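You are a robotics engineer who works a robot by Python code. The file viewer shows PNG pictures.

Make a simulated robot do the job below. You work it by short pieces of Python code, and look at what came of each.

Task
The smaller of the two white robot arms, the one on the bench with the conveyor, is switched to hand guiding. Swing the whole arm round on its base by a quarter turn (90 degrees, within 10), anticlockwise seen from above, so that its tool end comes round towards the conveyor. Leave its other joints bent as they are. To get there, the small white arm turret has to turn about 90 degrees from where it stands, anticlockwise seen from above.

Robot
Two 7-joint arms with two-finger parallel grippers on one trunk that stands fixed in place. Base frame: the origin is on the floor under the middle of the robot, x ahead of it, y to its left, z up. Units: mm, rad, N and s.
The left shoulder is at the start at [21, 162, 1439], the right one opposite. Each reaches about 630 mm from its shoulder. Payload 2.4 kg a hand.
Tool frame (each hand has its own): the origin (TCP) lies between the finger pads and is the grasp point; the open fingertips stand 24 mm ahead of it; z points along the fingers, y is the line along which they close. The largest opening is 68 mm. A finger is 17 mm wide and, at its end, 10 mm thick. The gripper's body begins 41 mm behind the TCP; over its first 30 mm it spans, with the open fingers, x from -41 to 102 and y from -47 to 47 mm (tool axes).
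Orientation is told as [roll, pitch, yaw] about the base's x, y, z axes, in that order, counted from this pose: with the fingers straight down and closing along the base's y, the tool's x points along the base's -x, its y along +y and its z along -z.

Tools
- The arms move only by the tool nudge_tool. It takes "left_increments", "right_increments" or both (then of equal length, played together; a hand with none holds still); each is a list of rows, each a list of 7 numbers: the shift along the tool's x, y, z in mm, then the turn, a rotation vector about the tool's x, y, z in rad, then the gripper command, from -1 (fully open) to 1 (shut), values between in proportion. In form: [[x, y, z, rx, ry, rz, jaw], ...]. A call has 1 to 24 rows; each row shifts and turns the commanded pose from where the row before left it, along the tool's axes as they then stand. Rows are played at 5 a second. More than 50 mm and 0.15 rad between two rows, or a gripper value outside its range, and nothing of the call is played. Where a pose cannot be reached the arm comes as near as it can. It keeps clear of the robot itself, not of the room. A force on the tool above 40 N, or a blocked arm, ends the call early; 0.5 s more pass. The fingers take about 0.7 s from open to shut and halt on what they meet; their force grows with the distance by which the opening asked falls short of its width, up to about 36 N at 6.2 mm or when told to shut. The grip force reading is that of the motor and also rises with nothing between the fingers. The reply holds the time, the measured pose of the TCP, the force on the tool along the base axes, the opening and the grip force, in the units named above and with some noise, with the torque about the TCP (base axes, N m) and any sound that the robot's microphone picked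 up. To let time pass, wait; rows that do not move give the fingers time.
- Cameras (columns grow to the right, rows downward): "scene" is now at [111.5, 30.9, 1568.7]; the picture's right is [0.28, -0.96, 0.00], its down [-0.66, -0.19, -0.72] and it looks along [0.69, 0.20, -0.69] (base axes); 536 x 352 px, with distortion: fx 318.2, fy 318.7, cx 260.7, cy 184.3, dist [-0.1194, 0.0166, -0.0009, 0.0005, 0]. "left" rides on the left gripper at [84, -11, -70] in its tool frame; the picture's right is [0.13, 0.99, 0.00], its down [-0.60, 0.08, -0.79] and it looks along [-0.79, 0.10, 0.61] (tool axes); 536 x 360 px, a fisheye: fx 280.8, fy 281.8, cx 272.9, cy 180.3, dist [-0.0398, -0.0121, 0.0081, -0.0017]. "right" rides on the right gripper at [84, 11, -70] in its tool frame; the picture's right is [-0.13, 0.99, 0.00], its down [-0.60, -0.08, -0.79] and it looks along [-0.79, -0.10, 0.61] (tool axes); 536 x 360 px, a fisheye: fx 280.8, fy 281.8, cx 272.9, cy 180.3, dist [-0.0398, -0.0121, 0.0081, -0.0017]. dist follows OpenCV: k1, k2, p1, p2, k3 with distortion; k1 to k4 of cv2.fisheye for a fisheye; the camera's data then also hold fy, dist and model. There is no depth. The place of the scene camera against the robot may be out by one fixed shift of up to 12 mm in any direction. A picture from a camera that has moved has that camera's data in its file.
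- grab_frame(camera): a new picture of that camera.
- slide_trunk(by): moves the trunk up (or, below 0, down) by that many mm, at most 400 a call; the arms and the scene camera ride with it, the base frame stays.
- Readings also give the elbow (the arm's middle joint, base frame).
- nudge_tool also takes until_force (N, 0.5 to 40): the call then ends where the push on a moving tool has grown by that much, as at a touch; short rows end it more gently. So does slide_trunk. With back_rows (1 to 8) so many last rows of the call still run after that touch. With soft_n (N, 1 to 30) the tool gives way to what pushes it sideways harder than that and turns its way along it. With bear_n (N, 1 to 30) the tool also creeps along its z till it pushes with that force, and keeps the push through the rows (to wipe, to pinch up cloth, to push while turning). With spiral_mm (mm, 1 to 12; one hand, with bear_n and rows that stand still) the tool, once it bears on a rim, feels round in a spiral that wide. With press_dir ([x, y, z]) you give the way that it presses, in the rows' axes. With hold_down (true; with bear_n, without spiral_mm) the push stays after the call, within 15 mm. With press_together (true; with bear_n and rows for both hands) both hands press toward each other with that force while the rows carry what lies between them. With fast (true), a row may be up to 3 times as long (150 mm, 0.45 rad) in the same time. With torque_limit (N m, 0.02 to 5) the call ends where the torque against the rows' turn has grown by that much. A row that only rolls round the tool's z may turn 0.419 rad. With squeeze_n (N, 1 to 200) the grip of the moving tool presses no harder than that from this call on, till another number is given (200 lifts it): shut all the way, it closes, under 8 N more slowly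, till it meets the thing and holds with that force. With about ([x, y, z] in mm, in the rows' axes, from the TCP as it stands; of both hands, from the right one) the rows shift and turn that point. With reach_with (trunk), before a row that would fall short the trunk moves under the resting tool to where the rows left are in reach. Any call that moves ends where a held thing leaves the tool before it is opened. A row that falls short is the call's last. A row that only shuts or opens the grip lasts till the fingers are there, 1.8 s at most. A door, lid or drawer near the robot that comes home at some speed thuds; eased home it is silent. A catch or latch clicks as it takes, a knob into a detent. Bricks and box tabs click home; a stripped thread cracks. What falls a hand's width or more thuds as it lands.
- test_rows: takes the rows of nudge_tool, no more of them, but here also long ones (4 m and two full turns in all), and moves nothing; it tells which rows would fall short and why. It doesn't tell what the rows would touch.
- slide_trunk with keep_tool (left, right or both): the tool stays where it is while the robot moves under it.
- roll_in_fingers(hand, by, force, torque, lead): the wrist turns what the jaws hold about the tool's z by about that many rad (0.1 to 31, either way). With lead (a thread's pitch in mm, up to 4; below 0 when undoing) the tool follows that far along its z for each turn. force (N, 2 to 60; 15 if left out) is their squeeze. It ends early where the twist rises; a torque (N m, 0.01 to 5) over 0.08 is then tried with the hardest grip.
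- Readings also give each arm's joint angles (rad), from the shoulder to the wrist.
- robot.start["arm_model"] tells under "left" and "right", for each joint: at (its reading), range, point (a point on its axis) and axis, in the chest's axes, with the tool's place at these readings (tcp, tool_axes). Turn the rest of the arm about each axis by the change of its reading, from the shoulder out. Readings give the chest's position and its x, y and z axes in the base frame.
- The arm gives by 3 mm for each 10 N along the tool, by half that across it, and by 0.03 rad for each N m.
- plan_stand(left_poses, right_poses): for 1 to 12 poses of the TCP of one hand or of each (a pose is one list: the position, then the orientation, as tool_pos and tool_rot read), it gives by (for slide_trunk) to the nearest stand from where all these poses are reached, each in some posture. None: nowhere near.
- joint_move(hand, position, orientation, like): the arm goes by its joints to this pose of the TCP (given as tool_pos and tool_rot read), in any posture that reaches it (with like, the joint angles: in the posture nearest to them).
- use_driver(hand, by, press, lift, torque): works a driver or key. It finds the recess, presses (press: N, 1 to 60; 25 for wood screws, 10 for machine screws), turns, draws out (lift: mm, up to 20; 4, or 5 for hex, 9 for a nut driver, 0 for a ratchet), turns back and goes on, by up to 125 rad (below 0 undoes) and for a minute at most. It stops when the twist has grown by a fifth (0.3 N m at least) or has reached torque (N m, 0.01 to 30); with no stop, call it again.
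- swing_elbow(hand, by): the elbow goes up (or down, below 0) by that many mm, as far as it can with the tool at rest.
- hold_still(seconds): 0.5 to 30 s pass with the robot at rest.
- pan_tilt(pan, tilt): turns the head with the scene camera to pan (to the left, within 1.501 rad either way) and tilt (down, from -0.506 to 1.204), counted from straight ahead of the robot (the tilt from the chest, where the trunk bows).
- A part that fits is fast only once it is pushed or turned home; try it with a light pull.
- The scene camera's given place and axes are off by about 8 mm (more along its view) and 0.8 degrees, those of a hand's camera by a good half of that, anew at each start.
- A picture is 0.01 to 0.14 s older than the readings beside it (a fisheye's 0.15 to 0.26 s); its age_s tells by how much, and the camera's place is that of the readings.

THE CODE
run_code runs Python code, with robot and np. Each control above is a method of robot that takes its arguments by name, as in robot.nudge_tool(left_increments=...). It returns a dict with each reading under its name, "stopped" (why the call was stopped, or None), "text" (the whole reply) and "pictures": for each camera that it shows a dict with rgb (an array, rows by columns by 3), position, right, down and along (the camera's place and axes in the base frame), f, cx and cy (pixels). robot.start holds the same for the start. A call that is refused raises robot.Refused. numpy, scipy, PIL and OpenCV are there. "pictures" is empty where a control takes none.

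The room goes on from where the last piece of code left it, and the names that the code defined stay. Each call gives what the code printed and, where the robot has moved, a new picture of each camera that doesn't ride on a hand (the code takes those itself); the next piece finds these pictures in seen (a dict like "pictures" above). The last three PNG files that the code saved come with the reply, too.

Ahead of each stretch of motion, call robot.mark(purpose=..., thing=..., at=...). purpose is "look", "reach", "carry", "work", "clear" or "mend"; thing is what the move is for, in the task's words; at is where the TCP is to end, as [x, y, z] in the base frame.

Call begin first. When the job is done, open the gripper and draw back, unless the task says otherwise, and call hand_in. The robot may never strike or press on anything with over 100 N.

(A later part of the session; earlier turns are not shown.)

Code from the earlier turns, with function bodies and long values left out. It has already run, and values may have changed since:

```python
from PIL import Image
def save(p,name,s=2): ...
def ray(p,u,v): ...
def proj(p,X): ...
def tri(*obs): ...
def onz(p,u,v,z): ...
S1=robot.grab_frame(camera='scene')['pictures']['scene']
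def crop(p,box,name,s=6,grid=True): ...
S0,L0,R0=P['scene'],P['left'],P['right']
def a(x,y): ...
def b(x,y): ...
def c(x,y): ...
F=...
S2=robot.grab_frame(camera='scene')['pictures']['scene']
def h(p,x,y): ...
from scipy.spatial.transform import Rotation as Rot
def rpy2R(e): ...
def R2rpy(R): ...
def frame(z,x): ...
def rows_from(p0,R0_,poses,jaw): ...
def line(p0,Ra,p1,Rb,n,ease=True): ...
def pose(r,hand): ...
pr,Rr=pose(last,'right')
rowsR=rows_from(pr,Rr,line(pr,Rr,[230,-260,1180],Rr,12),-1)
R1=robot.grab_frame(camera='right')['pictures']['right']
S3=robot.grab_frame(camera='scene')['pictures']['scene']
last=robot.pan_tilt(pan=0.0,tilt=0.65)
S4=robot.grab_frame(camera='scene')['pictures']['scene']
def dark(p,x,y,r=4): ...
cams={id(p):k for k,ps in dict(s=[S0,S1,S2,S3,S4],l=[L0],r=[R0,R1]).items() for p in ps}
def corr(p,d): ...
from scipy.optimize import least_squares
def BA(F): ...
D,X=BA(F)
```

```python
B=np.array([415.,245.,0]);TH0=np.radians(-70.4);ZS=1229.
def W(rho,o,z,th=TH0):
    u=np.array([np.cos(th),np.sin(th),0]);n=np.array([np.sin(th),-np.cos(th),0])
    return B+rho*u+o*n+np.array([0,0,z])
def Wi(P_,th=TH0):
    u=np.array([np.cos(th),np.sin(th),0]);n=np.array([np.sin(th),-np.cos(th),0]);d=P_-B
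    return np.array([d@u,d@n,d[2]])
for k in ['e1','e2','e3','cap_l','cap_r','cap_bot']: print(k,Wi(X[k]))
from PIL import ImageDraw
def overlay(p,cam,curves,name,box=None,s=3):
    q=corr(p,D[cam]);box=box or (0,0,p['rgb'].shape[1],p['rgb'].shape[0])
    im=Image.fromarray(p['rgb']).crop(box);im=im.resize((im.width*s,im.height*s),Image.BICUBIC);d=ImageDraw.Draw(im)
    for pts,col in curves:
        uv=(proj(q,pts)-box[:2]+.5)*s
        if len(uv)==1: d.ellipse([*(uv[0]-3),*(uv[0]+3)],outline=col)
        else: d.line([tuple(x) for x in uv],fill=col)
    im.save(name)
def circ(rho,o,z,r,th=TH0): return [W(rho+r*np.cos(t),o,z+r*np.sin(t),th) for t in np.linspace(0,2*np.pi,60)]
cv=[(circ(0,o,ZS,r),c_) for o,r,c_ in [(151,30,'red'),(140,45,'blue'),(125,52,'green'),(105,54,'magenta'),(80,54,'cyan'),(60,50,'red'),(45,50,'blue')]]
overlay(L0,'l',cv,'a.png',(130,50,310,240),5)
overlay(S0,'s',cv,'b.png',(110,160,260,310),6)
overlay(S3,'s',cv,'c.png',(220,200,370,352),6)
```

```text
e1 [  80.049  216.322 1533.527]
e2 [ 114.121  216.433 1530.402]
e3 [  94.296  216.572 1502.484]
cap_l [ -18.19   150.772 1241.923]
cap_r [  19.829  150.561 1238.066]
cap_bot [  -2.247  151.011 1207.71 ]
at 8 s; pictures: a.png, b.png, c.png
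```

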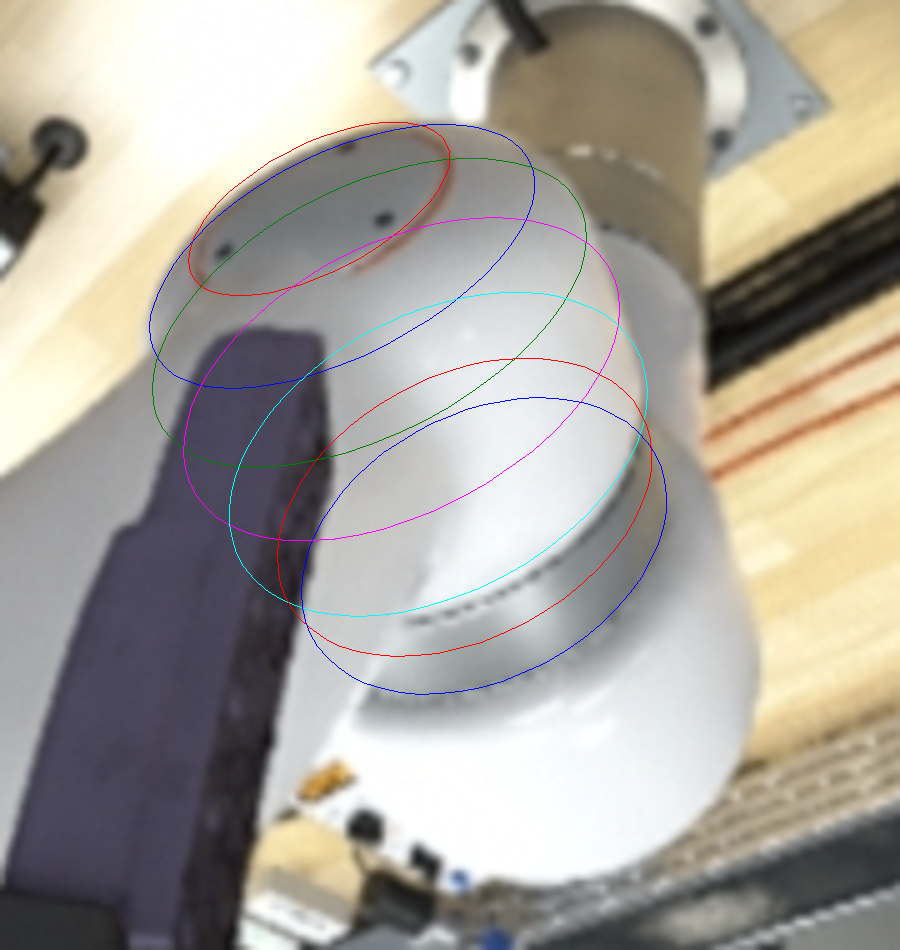

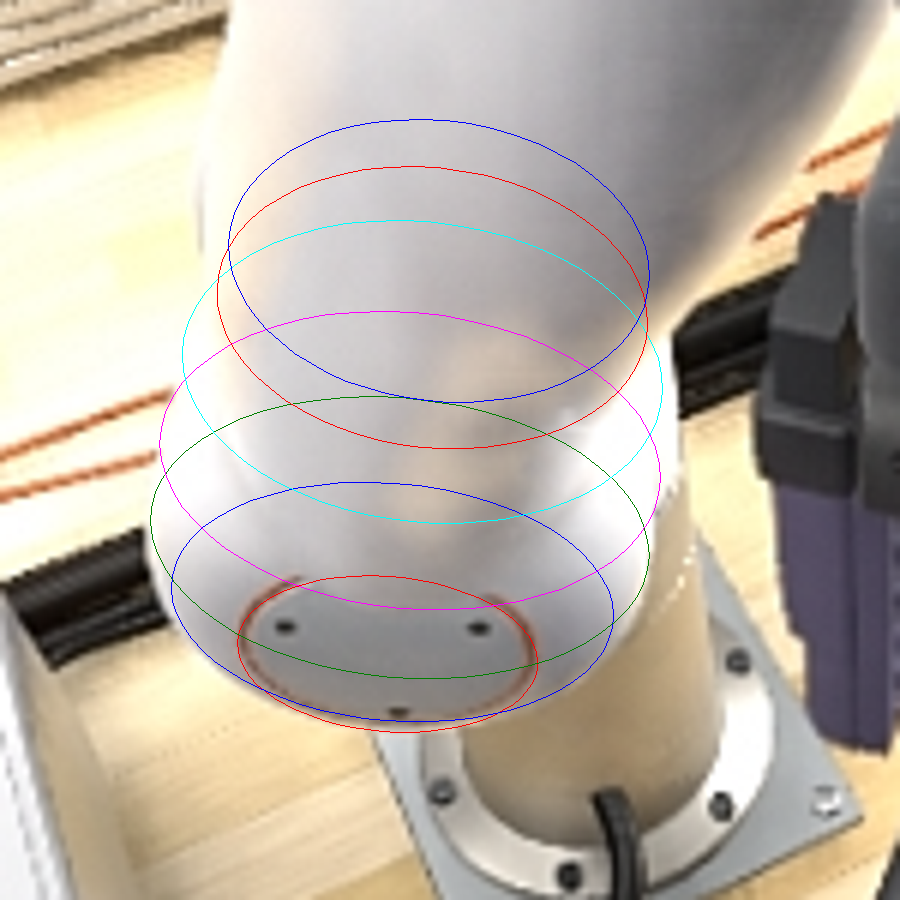

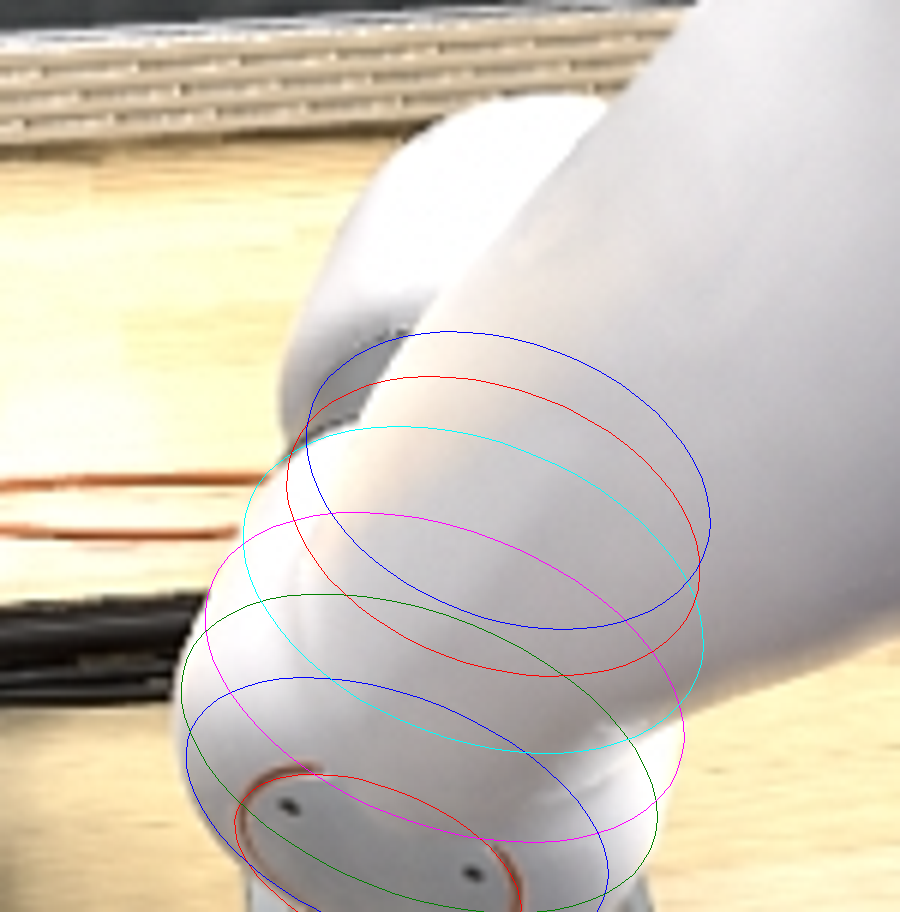

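```python
O=112.;RH=52.
def push_pose(th,gap=0.,al=np.radians(30),yo=0.):
    t=th+yo
    u=np.array([np.cos(t),np.sin(t),0])
    R=frame(np.cos(al)*u+[0,0,-np.sin(al)],[0,0,-1])
    tip=W(-RH-gap,O,ZS,th)
    return tip-R@np.array([-6,0,23.]),R
pl,Rl=pose(last,'left')
for al in [15,25,35,45]:
    al_=np.radians(al)
    poses=[push_pose(TH0,20,al_)]+[push_pose(TH0+np.radians(d),0,al_) for d in np.linspace(0,96,13)]
    poses.append(push_pose(TH0+np.radians(90),60,al_))
    print(al,poses[0][0],robot.test_rows(left_increments=rows_from(pl,Rl,poses,1))['text'])
```

```text
15 [ 277.364  297.65  1229.157] left hand would fall short: row 1, 2, 3, 4, 5, 6, 7, 8, 9, 10, 11, 12, 13, 14, 15 (row 1: joint 7 at its end (1 is at the shoulder); short by 126.0 mm and 1.082 rad; another posture of the arm reaches the last pose; with reach_with the robot looks for a place from which the rows are in reach)
25 [ 277.494  297.284 1233.282] left hand would fall short: row 1, 2, 3, 4, 5, 6, 7, 8, 9, 10, 11, 12, 13, 14, 15 (row 1: joint 6, 7 at its end (1 is at the shoulder); short by 121.0 mm and 1.012 rad; another posture of the arm reaches the last pose; with reach_with the robot looks for a place from which the rows are in reach)
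35 [ 277.863  296.248 1237.277] left hand would fall short: row 1, 2, 3, 4, 5, 6, 7, 8, 9, 10, 11, 12, 13, 14, 15 (row 1: joint 7 at its end (1 is at the shoulder); short by 117.0 mm and 0.925 rad; another posture of the arm reaches the last pose; with reach_with the robot looks for a place from which the rows are in reach)
45 [ 278.458  294.575 1241.021] left hand would fall short: row 1, 2, 3, 4, 5, 6, 7 (row 1: joint 6, 7 at its end (1 is at the shoulder); short by 112.0 mm and 0.855 rad; another posture of the arm reaches the last pose; with reach_with the robot looks for a place from which the rows are in reach)
at 8 s; pictures: scene
```

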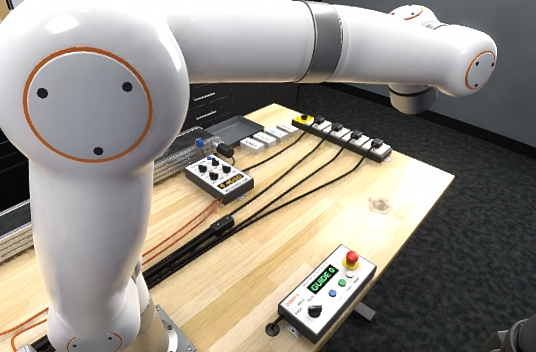

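```python
def push_pose(th,gap=0.,al=np.radians(30),psi=0.,yo=0.):
    t=th+yo
    u=np.array([np.cos(t),np.sin(t),0]);n=np.array([np.sin(t),-np.cos(t),0])
    z=np.cos(al)*u+[0,0,-np.sin(al)];up=np.sin(al)*u+[0,0,np.cos(al)]
    R=frame(z,np.cos(psi)*n+np.sin(psi)*up)
    tip=W(-RH-gap,O,ZS,th)
    return tip-23*z-6*up,R
AM=robot.start['arm_model']
def fk(hand,q,r=None):
    r=r or last;m=AM[hand];Tm=np.eye(4);pts=[]
    for i in range(7):
        ax=np.array(m['axis'][i]);ax=ax/np.linalg.norm(ax);p=np.array(m['point'][i])
        pts.append(Tm[:3,:3]@p+Tm[:3,3])
        Rj=Rot.from_rotvec(ax*(q[i]-m['at'][i])).as_matrix();J=np.eye(4);J[:3,:3]=Rj;J[:3,3]=p-Rj@p;Tm=Tm@J
    C=np.array(r['chest axes']).T;c0=np.array(r['chest position'])
    return C@(Tm[:3,:3]@m['tcp']+Tm[:3,3])+c0,C@Tm[:3,:3]@np.array(m['tool_axes']).T,[C@p+c0 for p in pts]
def ik(hand,q0,p,R):
    rg=np.array(AM[hand]['range'])
    def f(q):
        a_,b_,_=fk(hand,q);return np.r_[a_-p,200*Rot.from_matrix(R.T@b_).as_rotvec(),3*(q-q0)]
    s=least_squares(f,np.clip(q0,rg[:,0]+1e-3,rg[:,1]-1e-3),bounds=(rg[:,0],rg[:,1]));return s.x,np.linalg.norm(s.fun[:6])
for psi in [0,30,60]:
  for al in [20,30,40]:
    al_=np.radians(al);ps=np.radians(psi)
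    poses=[push_pose(TH0,20,al_,ps)]+[push_pose(TH0+np.radians(d),0,al_,ps) for d in np.linspace(0,96,13)]
    poses.append(push_pose(TH0+np.radians(90),60,al_,ps))
    print(psi,al,poses[0][0],robot.test_rows(left_increments=rows_from(pl,Rl,poses,1))['text'])
```

```text
0 20 [ 277.399  297.551 1231.228] left hand would fall short: row 10, 11, 12, 13, 14, 15 (row 10: the arm would meet the robot's body; short by 18.0 mm and 0.14 rad; another posture of the arm reaches the last pose; with reach_with the robot looks for a place from which the rows are in reach)
0 30 [ 277.649  296.848 1235.304] left hand would fall short: row 10, 11, 12, 13, 14, 15 (row 10: joint 4, 5 at its end (1 is at the shoulder); short by 11.0 mm and 0.087 rad; another posture of the arm reaches the last pose; with reach_with the robot looks for a place from which the rows are in reach)
0 40 [ 278.133  295.489 1239.188] left hand would fall short: row 10, 11, 12, 13, 14, 15 (row 10: joint 4, 5 at its end (1 is at the shoulder); short by 7.0 mm and 0.052 rad; another posture of the arm reaches the last pose; with reach_with the robot looks for a place from which the rows are in reach)
30 20 [ 277.399  297.551 1231.228] left hand would fall short: row 10, 11, 12, 13, 14, 15 (row 10: the arm would meet the robot's body; short by 4.0 mm and 0.035 rad; another posture of the arm reaches the last pose; with reach_with the robot looks for a place from which the rows are in reach)
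30 30 [ 277.649  296.848 1235.304] every row is in reach
30 40 [ 278.133  295.489 1239.188] left hand would fall short: row 12, 13, 14, 15 (row 12: joint 1, 2 at its end (1 is at the shoulder); short by 13.0 mm and 0.087 rad; another posture of the arm reaches the last pose; with reach_with the robot looks for a place from which the rows are in reach)
60 20 [ 277.399  297.551 1231.228] left hand would fall short: row 10, 11, 12, 13, 14, 15 (row 10: the arm would meet the robot's body; short by 5.0 mm and 0.035 rad; another posture of the arm reaches the last pose; with reach_with the robot looks for a place from which the rows are in reach)
60 30 [ 277.649  296.848 1235.304] every row is in reach
60 40 [ 278.133  295.489 1239.188] left hand would fall short: row 12, 13, 14, 15 (row 12: joint 1, 2 at its end (1 is at the shoulder); short by 12.0 mm and 0.087 rad; another posture of the arm reaches the last pose; with reach_with the robot looks for a place from which the rows are in reach)
at 8 s; pictures: scene
```

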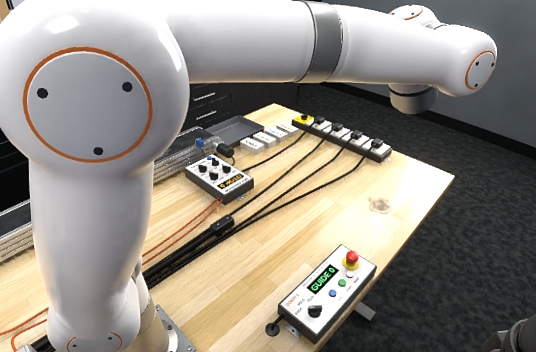

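```python
def arc(d,gap,al,psi,y0,y1): return push_pose(TH0+np.radians(d),gap,np.radians(al),np.radians(psi),np.radians(y0+(y1-y0)*d/90))
for psi,al,y0,y1 in [(0,25,5,-25),(0,30,0,-25),(0,20,0,-30),(0,30,0,-30),(0,30,0,-35),(20,25,0,-25),(30,25,0,-20),(90,25,0,-20),(90,30,0,-15)]:
    poses=[arc(0,20,al,psi,y0,y1)]+[arc(d,0,al,psi,y0,y1) for d in np.linspace(0,98,13)]
    q=np.array(last['left_joint angles']);qs=[]
    pe,Re=arc(90,0,al,psi,y0,y1);poses.append((pe+[-70,30,0],Re))
    print(psi,al,y0,y1,robot.test_rows(left_increments=rows_from(pl,Rl,poses,1))['text'])
    for p_,R_ in line(pl,Rl,*poses[0],8)+poses[1:]:
        q,e=ik('left',q,p_,R_);qs.append(q)
    print('   ',qs[7],qs[-2],fk('left',qs[7])[2][3],fk('left',qs[-2])[2][3],fk('left',qs[-2])[2][5])
```

```text
0 25 5 -25 left hand would fall short: row 12, 13, 14, 15 (row 12: joint 5 at its end (1 is at the shoulder); short by 7.0 mm and 0.035 rad; another posture of the arm reaches the last pose; with reach_with the robot looks for a place from which the rows are in reach)
    [-0.097  0.684  0.599  1.585 -1.338  1.718 -2.894] [-0.006 -0.401  0.252  2.131 -2.862  0.947 -2.197] [  24.989  322.192 1261.392] [  44.316   72.3   1215.285] [ 239.795  155.379 1281.36 ]
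0 30 0 -25 left hand would fall short: row 12, 13, 14, 15 (row 12: joint 5 at its end (1 is at the shoulder); short by 10.0 mm and 0.052 rad; the last pose is in reach with the trunk moved by 50.0 mm; with reach_with the robot looks for a place from which the rows are in reach)
    [-0.056  0.768  0.514  1.564 -1.345  1.747 -2.91 ] [ 1.946  0.447 -2.566  2.141 -2.862  1.196  0.782] [  34.291  334.997 1274.557] [ 236.115  249.751 1498.702] [ 259.076  109.831 1327.312]
0 20 0 -30 left hand would fall short: row 13, 14, 15 (row 13: the arm would meet the robot's body; short by 9.0 mm and 0.052 rad; another posture of the arm reaches the last pose; with reach_with the robot looks for a place from which the rows are in reach)
    [-0.021  0.702  0.537  1.434 -1.268  1.792 -3.002] [-0.018 -0.401  0.224  2.125 -2.862  0.903 -2.227] [  39.469  324.307 1264.258] [  41.919   71.667 1215.299] [ 240.012  149.51  1279.948]
0 30 0 -30 left hand would fall short: row 13, 14, 15 (row 13: joint 5 at its end (1 is at the shoulder); short by 16.0 mm and 0.087 rad; the last pose is in reach with the trunk moved by 50.0 mm; with reach_with the robot looks for a place from which the rows are in reach)
    [-0.056  0.768  0.514  1.564 -1.345  1.747 -2.91 ] [ 1.124  0.939 -1.481  2.144 -2.862  1.136 -0.203] [  34.291  334.997 1274.557] [ 168.529  337.022 1370.113] [ 268.706  140.567 1340.99 ]
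0 30 0 -35 left hand would fall short: row 14, 15 (row 14: joint 5 at its end (1 is at the shoulder); short by 17.0 mm and 0.087 rad; another posture of the arm reaches the last pose; with reach_with the robot looks for a place from which the rows are in reach)
    [-0.056  0.768  0.514  1.564 -1.345  1.747 -2.91 ] [ 0.161  0.42  -0.255  2.144 -2.862  1.125 -1.289] [  34.291  334.997 1274.557] [  80.828  251.362 1224.229] [ 261.156  165.251 1321.936]
20 25 0 -25 left hand would fall short: row 12, 13, 14, 15 (row 12: the arm would meet the robot's body; short by 6.0 mm and 0.035 rad; another posture of the arm reaches the last pose; with reach_with the robot looks for a place from which the rows are in reach)
    [-0.063  0.763  0.503  1.5   -1.271  1.733 -2.618] [-0.009 -0.401  0.25   2.13  -2.862  0.94  -1.846] [  33.23   334.126 1273.549] [  43.705   72.275 1215.232] [ 239.503  155.114 1280.664]
30 25 0 -20 left hand would fall short: row 12, 13, 14, 15 (row 12: joint 5 at its end (1 is at the shoulder); short by 16.0 mm and 0.105 rad; another posture of the arm reaches the last pose; with reach_with the robot looks for a place from which the rows are in reach)
    [-0.072  0.776  0.494  1.5   -1.256  1.718 -2.449] [-0.04  -0.401  0.239  2.116 -2.862  0.85  -1.643] [  31.934  336.018 1275.489] [  36.898   72.001 1214.764] [ 236.394  151.904 1272.183]
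90 25 0 -20 left hand would fall short: row 12, 13, 14, 15 (row 12: joint 5 at its end (1 is at the shoulder); short by 16.0 mm and 0.105 rad; another posture of the arm reaches the last pose; with reach_with the robot looks for a place from which the rows are in reach)
    [-0.162  0.902  0.4    1.5   -1.11   1.58  -1.458] [-0.04  -0.401  0.239  2.116 -2.862  0.849 -0.596] [  21.854  353.521 1296.413] [  36.86    71.998 1214.762] [ 236.378  151.877 1272.138]
90 30 0 -15 left hand would fall short: row 15 (row 15: joint 4 at its end (1 is at the shoulder); short by 6.0 mm and 0.0 rad; the last pose is in reach with the trunk moved by 50.0 mm; with reach_with the robot looks for a place from which the rows are in reach)
    [-0.165  0.912  0.42   1.563 -1.186  1.582 -1.392] [-0.025 -0.401  0.268  2.123 -2.862  0.905 -0.55 ] [  21.698  355.293 1298.867] [  40.076   72.691 1214.738] [ 236.482  158.363 1274.446]
at 8 s; pictures: scene
```

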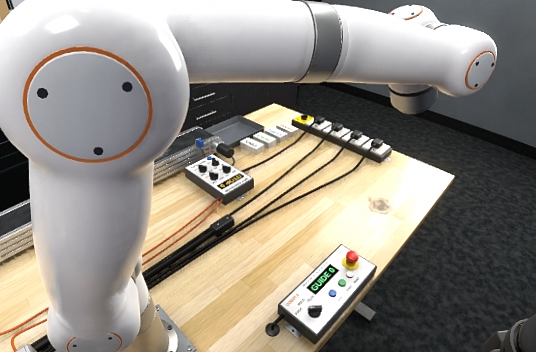

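```python
for psi,al,y0,y1 in [(0,45,15,-25),(0,50,15,-25),(0,55,20,-25),(0,50,20,-30),(0,45,20,-35),(0,60,25,-20),(20,50,0,-25),(90,45,0,-25),(90,50,0,-20),(90,55,0,-10)]:
    poses=[arc(0,20,al,psi,y0,y1)]+[arc(d,0,al,psi,y0,y1) for d in np.linspace(0,98,13)]
    q=np.array(last['left_joint angles']);qs=[]
    pe,Re=arc(90,0,al,psi,y0,y1);poses.append((pe+[-70,30,0],Re))
    print(psi,al,y0,y1,robot.test_rows(left_increments=rows_from(pl,Rl,poses,1))['text'])
    for p_,R_ in line(pl,Rl,*poses[0],8)+poses[1:]:
        q,e=ik('left',q,p_,R_);qs.append(q)
    print('   ',qs[7],qs[-2],fk('left',qs[7])[2][3],fk('left',qs[-2])[2][3],fk('left',qs[-2])[2][5])
```

```text
0 45 15 -25 every row is in reach
    [-0.19   0.742  0.616  1.928 -1.607  1.644 -2.517] [ 0.538  0.565 -0.642  2.095 -2.862  1.529 -0.798] [  10.222  332.349 1271.641] [ 146.385  274.602 1268.202] [ 282.994  124.055 1358.494]
0 50 15 -25 every row is in reach
    [-0.181  0.796  0.575  1.961 -1.645  1.653 -2.45 ] [ 0.511  0.425 -0.497  2.05  -2.862  1.656 -0.965] [  13.903  340.518 1280.336] [ 149.724  246.925 1254.724] [ 294.78   123.832 1369.99 ]
0 55 20 -25 every row is in reach
    [-0.192  0.821  0.556  2.043 -1.726  1.652 -2.297] [ 0.529  0.324 -0.409  1.995 -2.862  1.766 -1.081] [  13.349  344.019 1284.468] [ 157.403  226.016 1251.492] [ 307.552  124.472 1380.426]
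0 50 20 -30 every row is in reach
    [-0.209  0.757  0.609  2.02  -1.694  1.635 -2.368] [ 0.436  0.328 -0.342  2.053 -2.862  1.651 -1.207] [   7.681  334.85  1274.468] [ 139.653  228.433 1240.62 ] [ 295.66   136.744 1369.982]
0 45 20 -35 every row is in reach
    [-0.218  0.698  0.653  1.992 -1.658  1.622 -2.439] [ 0.328  0.261 -0.215  2.09  -2.862  1.543 -1.411] [   3.415  325.465 1265.355] [ 119.495  216.025 1226.18 ] [ 286.117  151.064 1358.457]
0 60 25 -20 every row is in reach
    [-0.186  0.861  0.515  2.106 -1.797  1.663 -2.136] [ 0.612  0.307 -0.451  1.921 -2.843  1.864 -0.984] [  16.081  349.388 1291.023] [ 172.936  221.029 1262.018] [ 321.334  115.433 1389.719]
20 50 0 -25 every row is in reach
    [-0.075  0.926  0.416  1.783 -1.505  1.696 -2.348] [ 0.531  0.442 -0.532  2.048 -2.862  1.661 -0.565] [  34.498  357.145 1302.133] [ 152.32   250.041 1258.099] [ 294.757  120.919 1369.986]
90 45 0 -25 left hand would fall short: row 15 (row 15: joint 4 at its end (1 is at the shoulder); short by 4.0 mm and 0.0 rad; the last pose is in reach with the trunk moved by 50.0 mm; with reach_with the robot looks for a place from which the rows are in reach)
    [-0.137  0.959  0.419  1.733 -1.396  1.616 -1.195] [ 0.571  0.585 -0.691  2.093 -2.862  1.536  0.833] [  26.926  361.433 1308.034] [ 150.318  277.939 1273.51 ] [ 282.936  120.855 1358.457]
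90 50 0 -20 every row is in reach
    [-0.116  0.981  0.397  1.783 -1.458  1.632 -1.132] [ 0.615  0.493 -0.665  2.035 -2.862  1.688  0.85 ] [  30.336  364.027 1312.341] [ 163.466  258.599 1271.543] [ 295.354  108.928 1369.947]
90 55 0 -10 every row is in reach
    [-0.091  1.011  0.362  1.829 -1.512  1.646 -1.069] [ 0.717  0.417 -0.717  1.934 -2.862  1.848  1.013] [  34.371  367.184 1317.982] [ 183.763  240.882 1280.7  ] [ 312.234   89.103 1380.386]
at 8 s; pictures: scene
```

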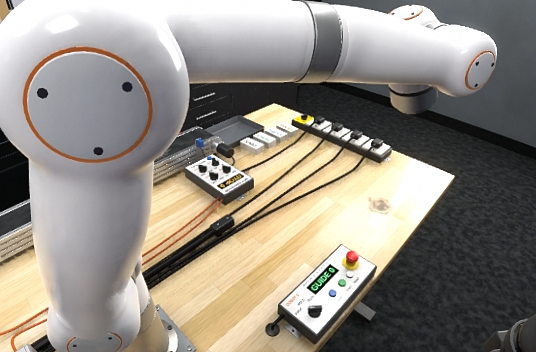

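```python
PAR=(45,0,10,-22)
def segd(P_,a_,b_):
    t=np.clip((P_-a_)@(b_-a_)/((b_-a_)@(b_-a_)),0,1);return np.linalg.norm(P_-(a_+t[:,None]*(b_-a_)),axis=1)
def clear(p,R,th):
    pts=np.array([[x,y,z] for x in np.linspace(-41,102,8) for y in (-47,0,47) for z in (-41,-71,-100)]+[[x,y,z] for x in (-45,0,45) for y in (-45,0,45) for z in (-130,-166,-200)])
    P_=p+pts@R.T
    caps=[(W(0,-10,ZS,th),W(0,110,ZS,th),58),(W(0,105,ZS,th),W(96,170,1522,th),50),(W(96,60,1522,th),W(96,175,1522,th),58),(W(0,0,900),W(0,0,ZS),55)]
    return min((segd(P_,a_,b_)-r_).min() for a_,b_,r_ in caps)
pre=arc(0,22,*PAR)
app=line(pl,Rl,*pre,12)
print([round(clear(p_,R_,TH0)) for p_,R_ in app])
print([Wi(p_+24*R_[:,2]).round() for p_,R_ in app])
print([round(clear(*arc(d,0,*PAR),TH0+np.radians(d))) for d in range(0,91,15)])
poses=app[3::4]+[arc(d,0,*PAR) for d in np.linspace(0,96,17)]
print(robot.test_rows(left_increments=rows_from(pl,Rl,poses,1))['text'])
print(np.abs(np.array(rows_from(pl,Rl,app,1))).max(0))
```

```text
[60, 58, 57, 57, 57, 59, 61, 61, 61, 60, 59, 57]
[array([ -96.,  203., 1372.]), array([ -94.,  197., 1361.]), array([ -92.,  189., 1348.]), array([ -90.,  181., 1333.]), array([ -88.,  171., 1317.]), array([ -86.,  161., 1301.]), array([ -84.,  152., 1285.]), array([ -82.,  142., 1269.]), array([ -81.,  133., 1255.]), array([ -79.,  125., 1242.]), array([ -78.,  118., 1232.]), array([ -77.,  113., 1224.])]
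[36, 38, 38, 38, 37, 35, 32]
every row is in reach
[ 8.712  7.828 16.236  0.08   0.021  0.051  1.   ]
at 8 s; pictures: scene
```

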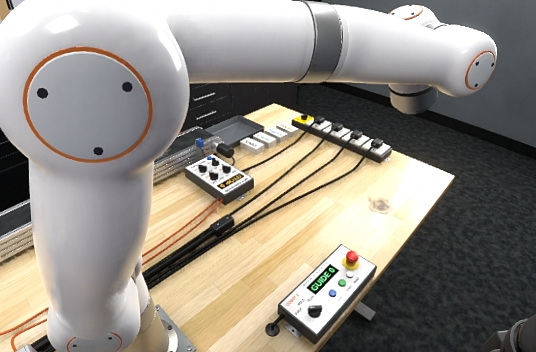

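```python
robot.mark(purpose="reach",thing="the small white robot arm",at=[float(v) for v in pre[0]])
last=robot.pan_tilt(pan=0.35,tilt=0.57)
pl,Rl=pose(last,'left')
app=line(pl,Rl,*pre,10)
last=robot.nudge_tool(left_increments=rows_from(pl,Rl,app,[-.5,0,.5]+[1]*7));print(last['text'])
cmd=pre
print(pre[0],R2rpy(pre[1]))
L1=robot.grab_frame(camera='left')['pictures']['left']
S5=robot.grab_frame(camera='scene')['pictures']['scene']
cv=[(circ(0,O,ZS,RH),'magenta'),([W(-RH,O,ZS)],'red')]+[([X[k]],'blue') for k in ['e1','e2','e3','cap_l','cap_r','cap_bot']]
p_,R_=pose(last,'left');cv.append(([p_+24*R_[:,2]],'green'))
overlay(L1,'l',cv,'a.png',None,2);overlay(S5,'s',cv,'b.png',None,2)
```

```text
time_s: 12.0
left_tool_pos: [274.6, 296.2, 1240.7]
left_tool_rot: [-0.786, -0.001, 0.518]
left_force: [-0.5, -1.0, 0.5]
left_torque: [0.03, 0.0, 0.02]
left_opening: 0.0
left_grip_force: 27.9
left_joint angles: [-0.284, 0.89, 0.574, 1.881, -1.459, 1.534, -2.602]
left_elbow: [2.4, 357.5, 1296.1]
right_tool_pos: [229.0, -260.6, 1181.3]
right_tool_rot: [0.002, 0.002, 0.0]
right_force: [-1.2, -0.3, -0.9]
right_torque: [-0.02, -0.01, -0.01]
right_opening: 68.1
right_grip_force: 0.1
right_joint angles: [1.4, 1.477, -1.822, 2.26, -1.864, 1.255, -2.307]
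right_elbow: [66.4, -398.6, 1423.1]
left joints allow a turn about the tool's z of: [0.349, -5.76]
trunk travel left (down, up): [-651.0, 198.0]
chest position: [4.6, 0.6, 1436.9]
chest axes: [[1.0, 0.0, -0.0081], [0.0, 1.0, -0.0003], [0.0081, 0.0003, 1.0]]
head pan, tilt: [0.351, 0.571]
[ 274.537  294.972 1241.021] [-0.785  0.     0.517]
at 12 s; pictures: scene, a.png, b.png
```

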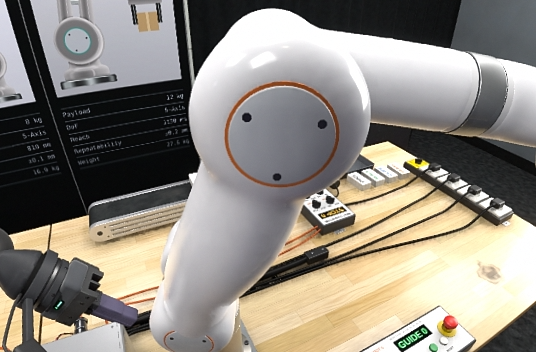

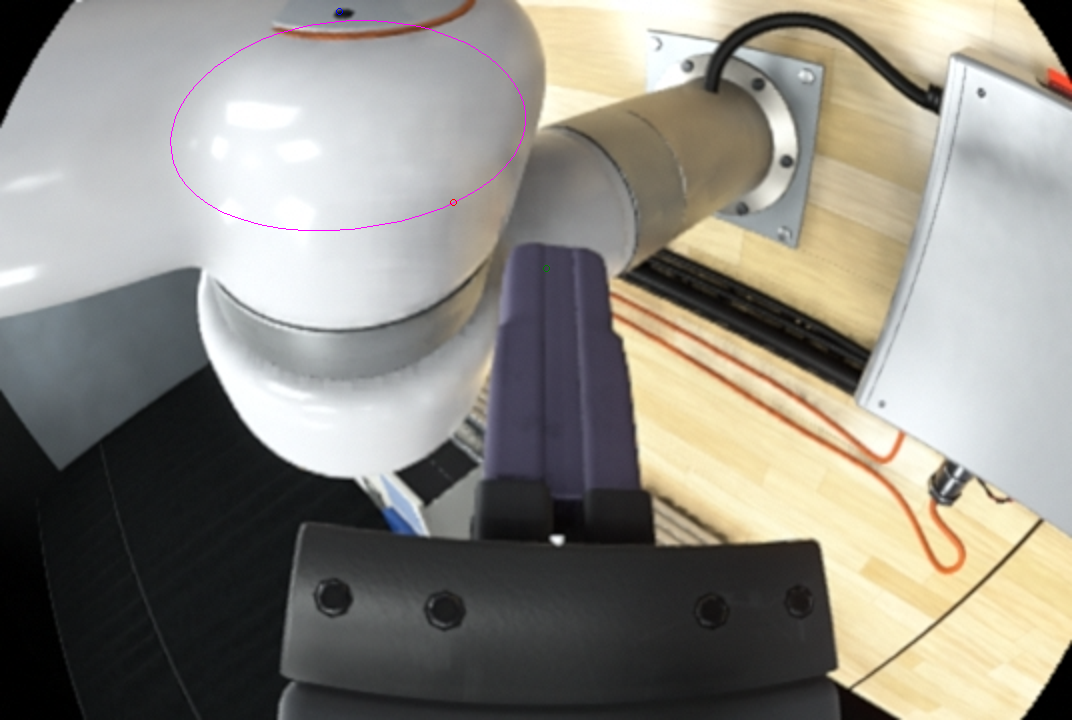

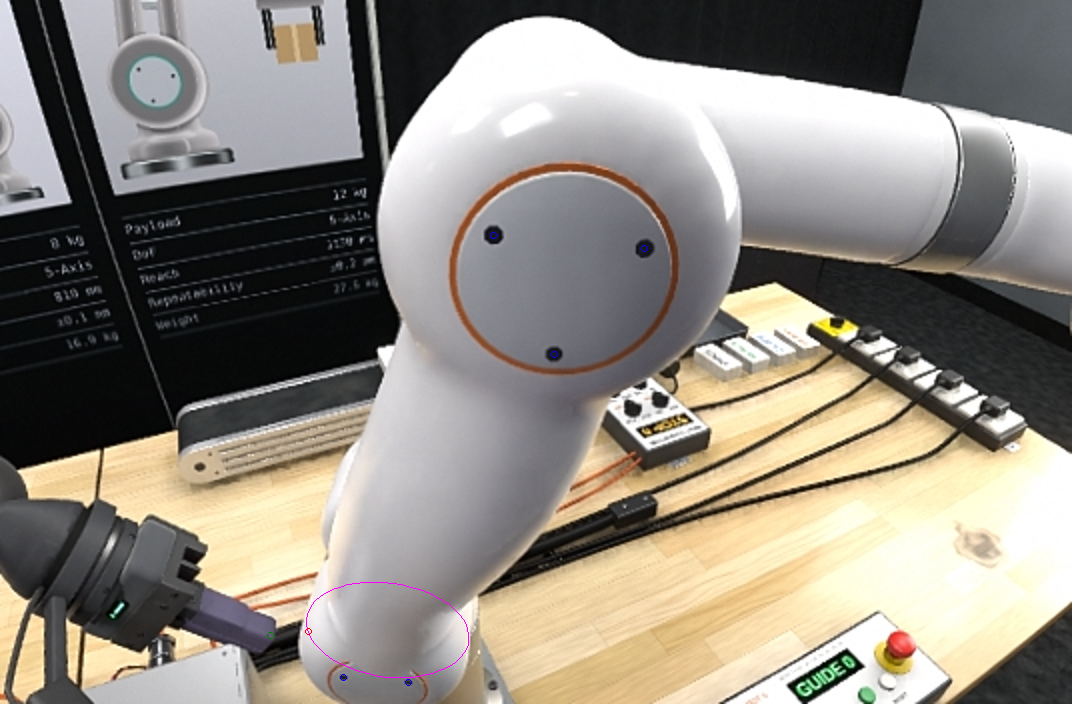

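```python
poses=[arc(0,g,*PAR) for g in (16,10,6,3,0)]+[arc(d,0,*PAR) for d in (1.3,2.8,4.5,6.5,8.5,10.5,12.5,14,15)]
robot.mark(purpose="work",thing="the small white arm turret",at=[float(v) for v in arc(90,0,*PAR)[0]])
last=robot.nudge_tool(left_increments=rows_from(*cmd,poses,1));print(last['stopped'],last['text'])
cmd=poses[-1];print(cmd[0],R2rpy(cmd[1]))
L2=robot.grab_frame(camera='left')['pictures']['left']
S6=robot.grab_frame(camera='scene')['pictures']['scene']
LOC={k:Wi(X[k]) for k in ['e1','e2','e3','cap_l','cap_r','cap_bot']}
def show(d,L,S):
    th=TH0+np.radians(d)
    cv=[(circ(0,O,ZS,RH,th),'magenta'),([W(-RH,O,ZS,th)],'red')]+[([W(*LOC[k],th)],'blue') for k in LOC]
    overlay(L,'l',cv,'a.png',None,2);overlay(S,'s',cv,'b.png',None,2)
show(15,L2,S6)
```

```text
None time_s: 15.3
left_tool_pos: [279.1, 246.6, 1242.0]
left_tool_rot: [-0.78, -0.005, 0.688]
left_force: [-2.0, 11.0, -2.1]
left_torque: [0.17, 0.07, -0.01]
left_opening: 0.0
left_grip_force: 27.8
left_joint angles: [-0.314, 0.82, 0.489, 2.183, -1.676, 1.372, -2.225]
left_elbow: [-6.7, 347.7, 1283.9]
right_tool_pos: [228.3, -258.7, 1180.9]
right_tool_rot: [0.002, 0.002, -0.001]
right_force: [0.5, -0.1, -0.3]
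right_torque: [0.01, 0.0, -0.01]
right_opening: 68.1
right_grip_force: 0.0
right_joint angles: [1.4, 1.48, -1.822, 2.248, -1.859, 1.25, -2.325]
right_elbow: [65.7, -397.8, 1423.4]
left joints allow a turn about the tool's z of: [0.698, -5.236]
trunk travel left (down, up): [-651.0, 198.0]
chest position: [4.3, 3.9, 1436.9]
chest axes: [[1.0, 0.0, -0.0073], [0.0, 1.0, -0.0034], [0.0073, 0.0034, 1.0]]
head pan, tilt: [0.351, 0.571]
[ 280.302  240.081 1241.021] [-0.785  0.     0.685]
at 15 s; pictures: scene, a.png, b.png
```

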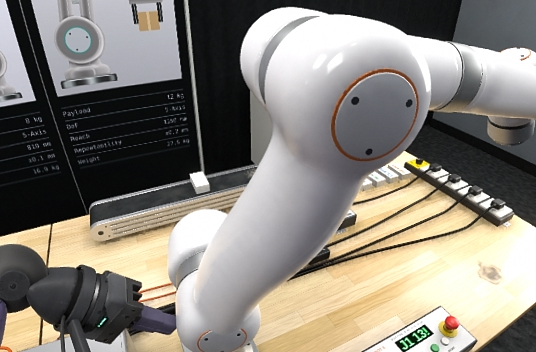

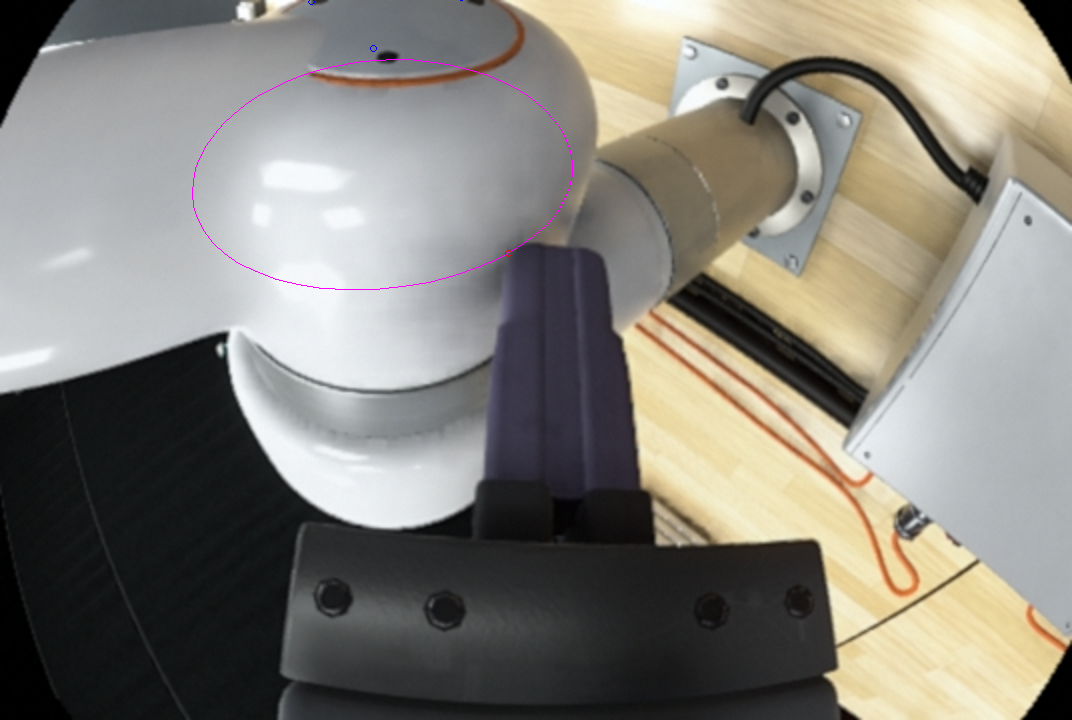

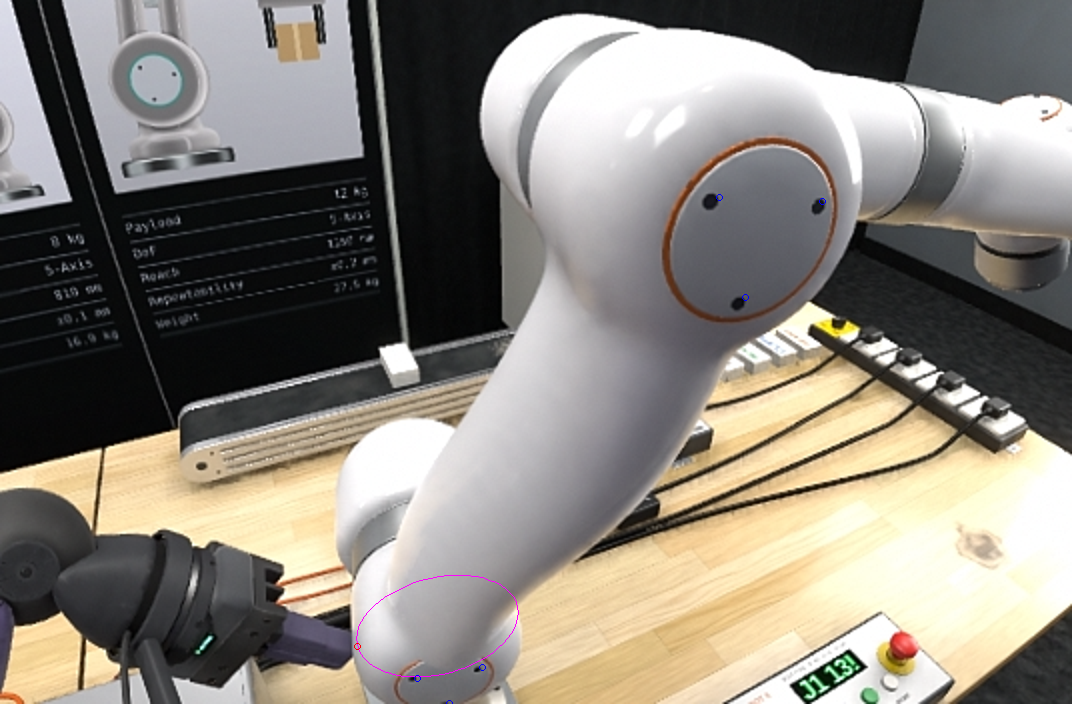

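```python
def fit(obs,cam='s',d0=15):
    def f(x):
        out=[]
        for k,(p,u,v) in obs:
            rho,o,z=LOC[k];c_,s_=np.cos(np.radians(x[1])),np.sin(np.radians(x[1]))
            P_=W(rho*c_+(z-ZS)*s_,o,ZS-rho*s_+(z-ZS)*c_,TH0+np.radians(x[0]))
            out+=list(proj(corr(p,D[cam]),P_)[0]-[u,v])
        return out
    s=least_squares(f,[d0,0]);return s.x,np.abs(s.fun).max()
print(fit([('e1',dark(S6,710,201,6)),('e2',dark(S6,818,206,6)),('e3',dark(S6,738,303,6)),('cap_l',dark(S6,412,678,2)),('cap_r',dark(S6,478,669,2))]))
G=[robot.grab_frame(camera='scene')['pictures']['scene'] for _ in range(4)]
g=dict(G[0]);g['rgb']=np.mean([x['rgb'] for x in G],0).astype(np.uint8)
crop(g,(360,295,480,352),'a.png',8,False)
R2=robot.grab_frame(camera='right')['pictures']['right'];save(R2,'b.png')
```

```text
(array([13.799,  0.227]), np.float64(0.3237137722915122))
at 15 s; pictures: a.png, b.png
```

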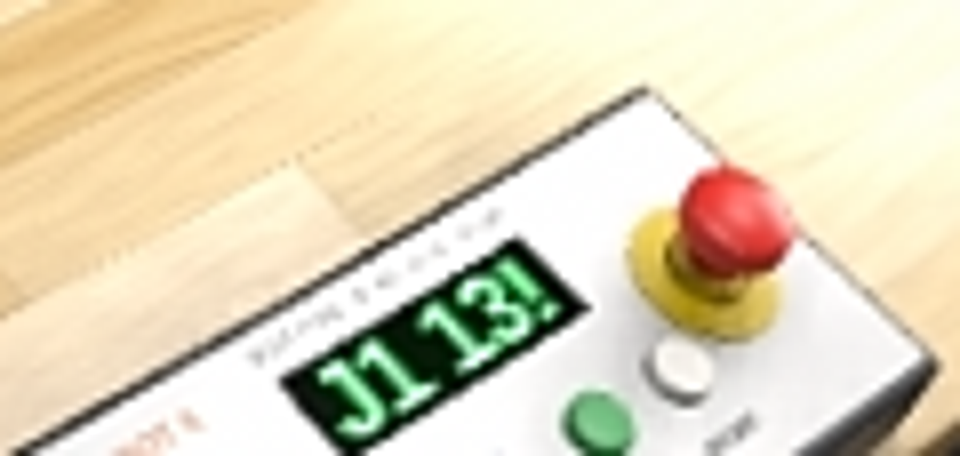

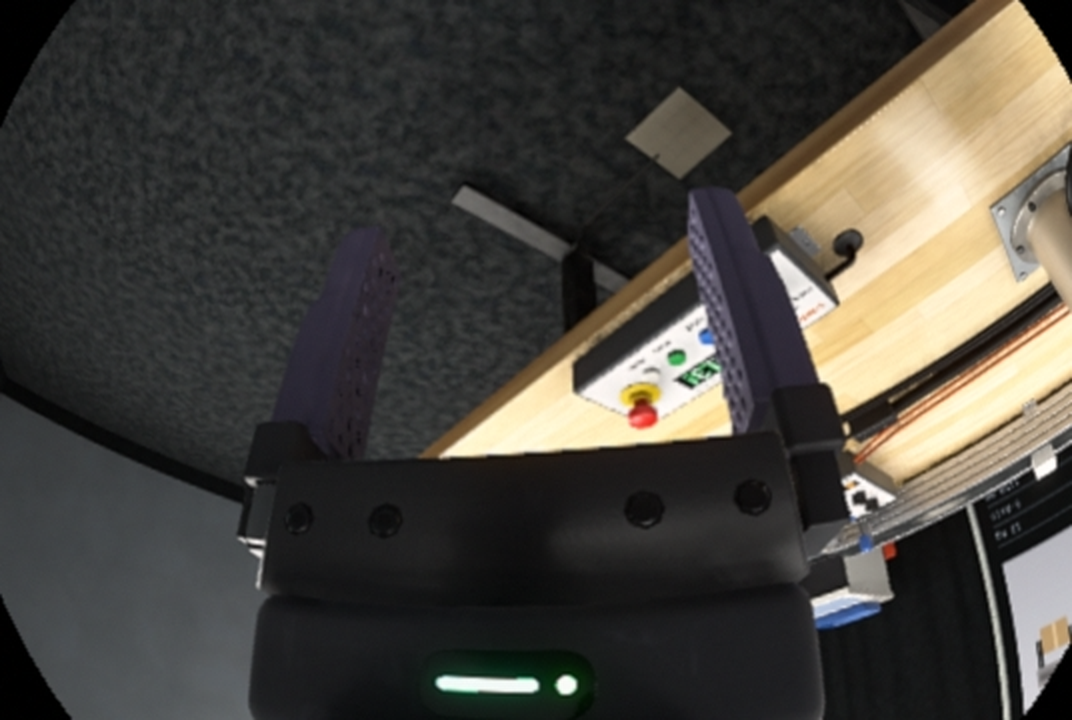

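```python
w=np.array([.4,.7]+[1]*18+[.85,.65,.45,.25]);ds=15+np.cumsum(w)/w.sum()*(90.3-15)
poses=[arc(d,0,*PAR) for d in ds]
rows=rows_from(*cmd,poses,1)
t=robot.test_rows(left_increments=rows)['text'];print(t)
if 'every row' in t:
    last=robot.nudge_tool(left_increments=rows);print(last['stopped'],last['text'])
    cmd=poses[-1];print(cmd[0],R2rpy(cmd[1]))
    L3=robot.grab_frame(camera='left')['pictures']['left']
    S7=robot.grab_frame(camera='scene')['pictures']['scene']
    show(90,L3,S7)
```

```text
every row is in reach
None time_s: 20.4
left_tool_pos: [379.8, 123.7, 1243.0]
left_tool_rot: [-0.784, -0.001, 1.533]
left_force: [-10.1, 0.1, 0.0]
left_torque: [0.03, 0.13, 0.09]
left_opening: 0.0
left_grip_force: 27.4
left_joint angles: [0.49, 0.606, -0.639, 2.201, -2.861, 1.56, -0.775]
left_elbow: [136.8, 284.0, 1266.7]
right_tool_pos: [226.9, -262.1, 1180.7]
right_tool_rot: [0.002, 0.0, 0.0]
right_force: [0.2, 0.8, -1.0]
right_torque: [-0.01, -0.02, 0.0]
right_opening: 68.1
right_grip_force: 0.1
right_joint angles: [1.398, 1.47, -1.82, 2.251, -1.864, 1.253, -2.309]
right_elbow: [70.3, -397.1, 1422.2]
left joints allow a turn about the tool's z of: [3.491, -3.665]
trunk travel left (down, up): [-651.0, 198.0]
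chest position: [1.1, -0.6, 1438.6]
chest axes: [[1.0, -0.0001, -0.0052], [0.0001, 1.0, 0.0006], [0.0052, -0.0006, 1.0]]
head pan, tilt: [0.351, 0.571]
[ 383.737  122.778 1241.021] [-0.785  0.     1.532]
at 20 s; pictures: scene, a.png, b.png
```

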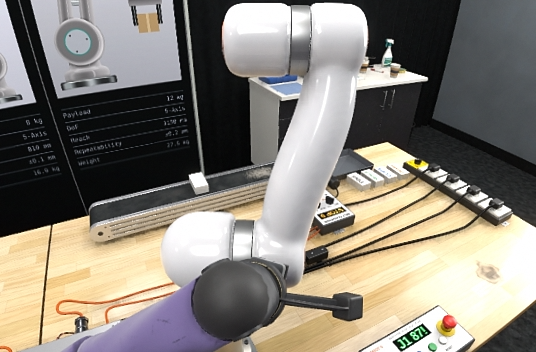

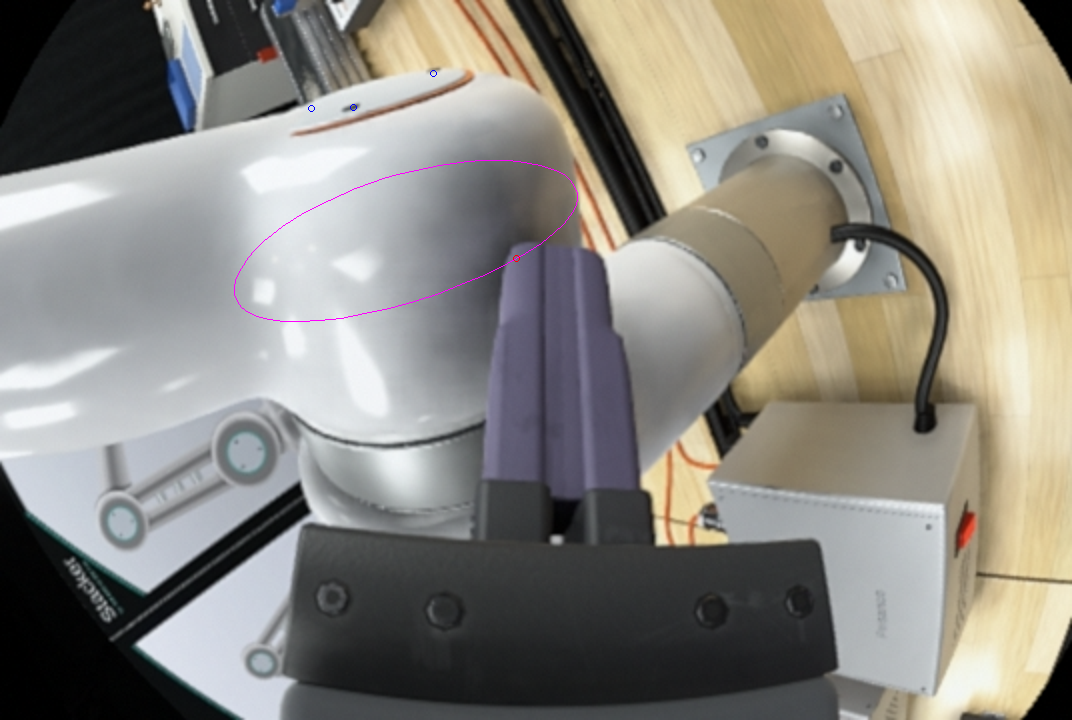

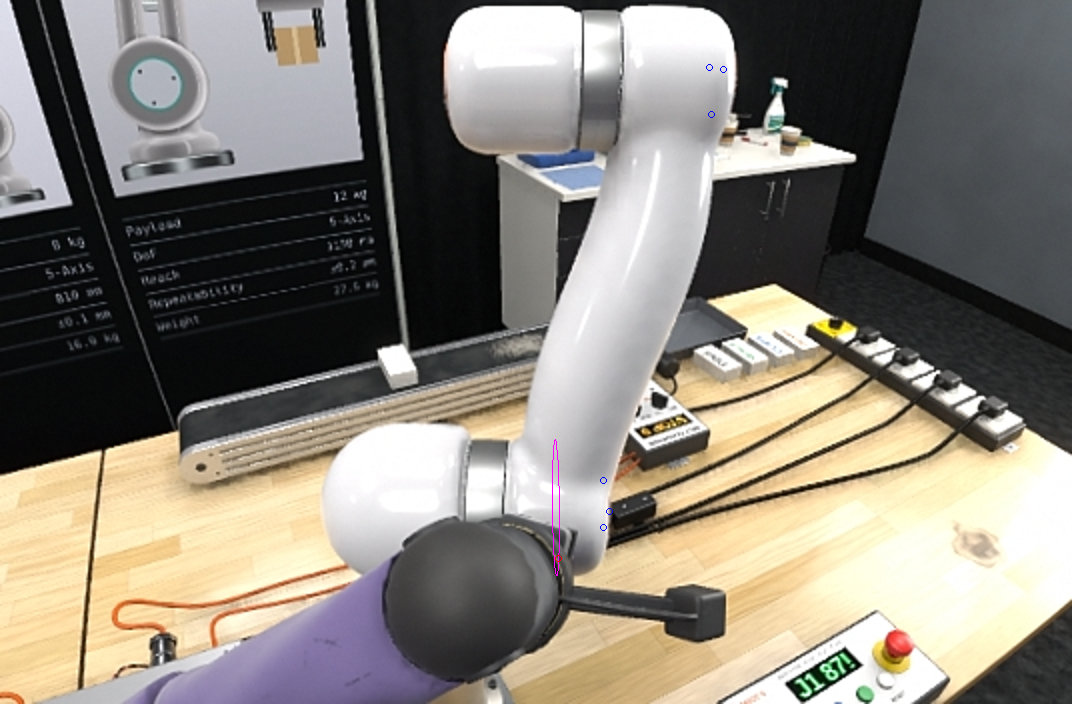

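```python
Rb=rpy2R([-0.4,0,1.3]);pb=np.array([270,140,1225.])
poses=line(*cmd,pb,Rb,8)
jaw=[1,1,1,.5,0,-.5,-1,-1]
rows=rows_from(*cmd,poses,jaw)
th=TH0+np.radians(88)
print([round(clear(p_,R_,th)) for p_,R_ in poses]);print([Wi(p_+24*R_[:,2],th).round() for p_,R_ in poses])
t=robot.test_rows(left_increments=rows)['text'];print(t)
if 'every row' in t:
    robot.mark(purpose="clear",thing="the small white robot arm",at=[float(v) for v in pb])
    last=robot.nudge_tool(left_increments=rows);print(last['stopped'],last['text'])
    cmd=poses[-1]
    L4=robot.grab_frame(camera='left')['pictures']['left']
    S8=robot.grab_frame(camera='scene')['pictures']['scene']
    th=TH0+np.radians(87.5)
    overlay(S8,'s',[(circ(96,216,1522,27,th),'blue'),(circ(96,160,1522,52,th),'magenta'),(circ(0,112,ZS,52,th),'magenta'),([W(*Wi(np.array([492,-277,1478.])),th)],'red')],'a.png',None,2)
    crop(S8,(360,295,480,352),'b.png',8,False)
```

```text
[33, 37, 43, 50, 57, 65, 72, 77]
[array([ -60.,  109., 1222.]), array([ -73.,  103., 1220.]), array([ -89.,   95., 1216.]), array([-106.,   87., 1213.]), array([-123.,   79., 1210.]), array([-139.,   72., 1207.]), array([-153.,   66., 1205.]), array([-162.,   61., 1203.])]
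every row is in reach
None time_s: 23.0
left_tool_pos: [269.9, 140.4, 1224.4]
left_tool_rot: [-0.405, -0.001, 1.306]
left_force: [0.0, 0.7, -0.1]
left_torque: [0.01, 0.01, 0.01]
left_opening: 68.0
left_grip_force: 0.0
left_joint angles: [0.372, 0.874, -0.576, 2.522, -2.379, 1.751, -0.771]
left_elbow: [100.5, 337.5, 1292.0]
right_tool_pos: [229.1, -262.0, 1180.1]
right_tool_rot: [0.002, 0.002, 0.0]
right_force: [-0.2, 0.1, 0.6]
right_torque: [0.03, 0.0, 0.02]
right_opening: 68.1
right_grip_force: 0.0
right_joint angles: [1.396, 1.477, -1.822, 2.26, -1.869, 1.251, -2.307]
right_elbow: [68.4, -398.6, 1423.6]
left joints allow a turn about the tool's z of: [2.443, -3.665]
trunk travel left (down, up): [-651.0, 198.0]
chest position: [5.2, -1.5, 1438.7]
chest axes: [[1.0, 0.0, -0.0084], [0.0, 1.0, 0.0006], [0.0084, -0.0006, 1.0]]
head pan, tilt: [0.351, 0.571]
at 23 s; pictures: scene, a.png, b.png
```

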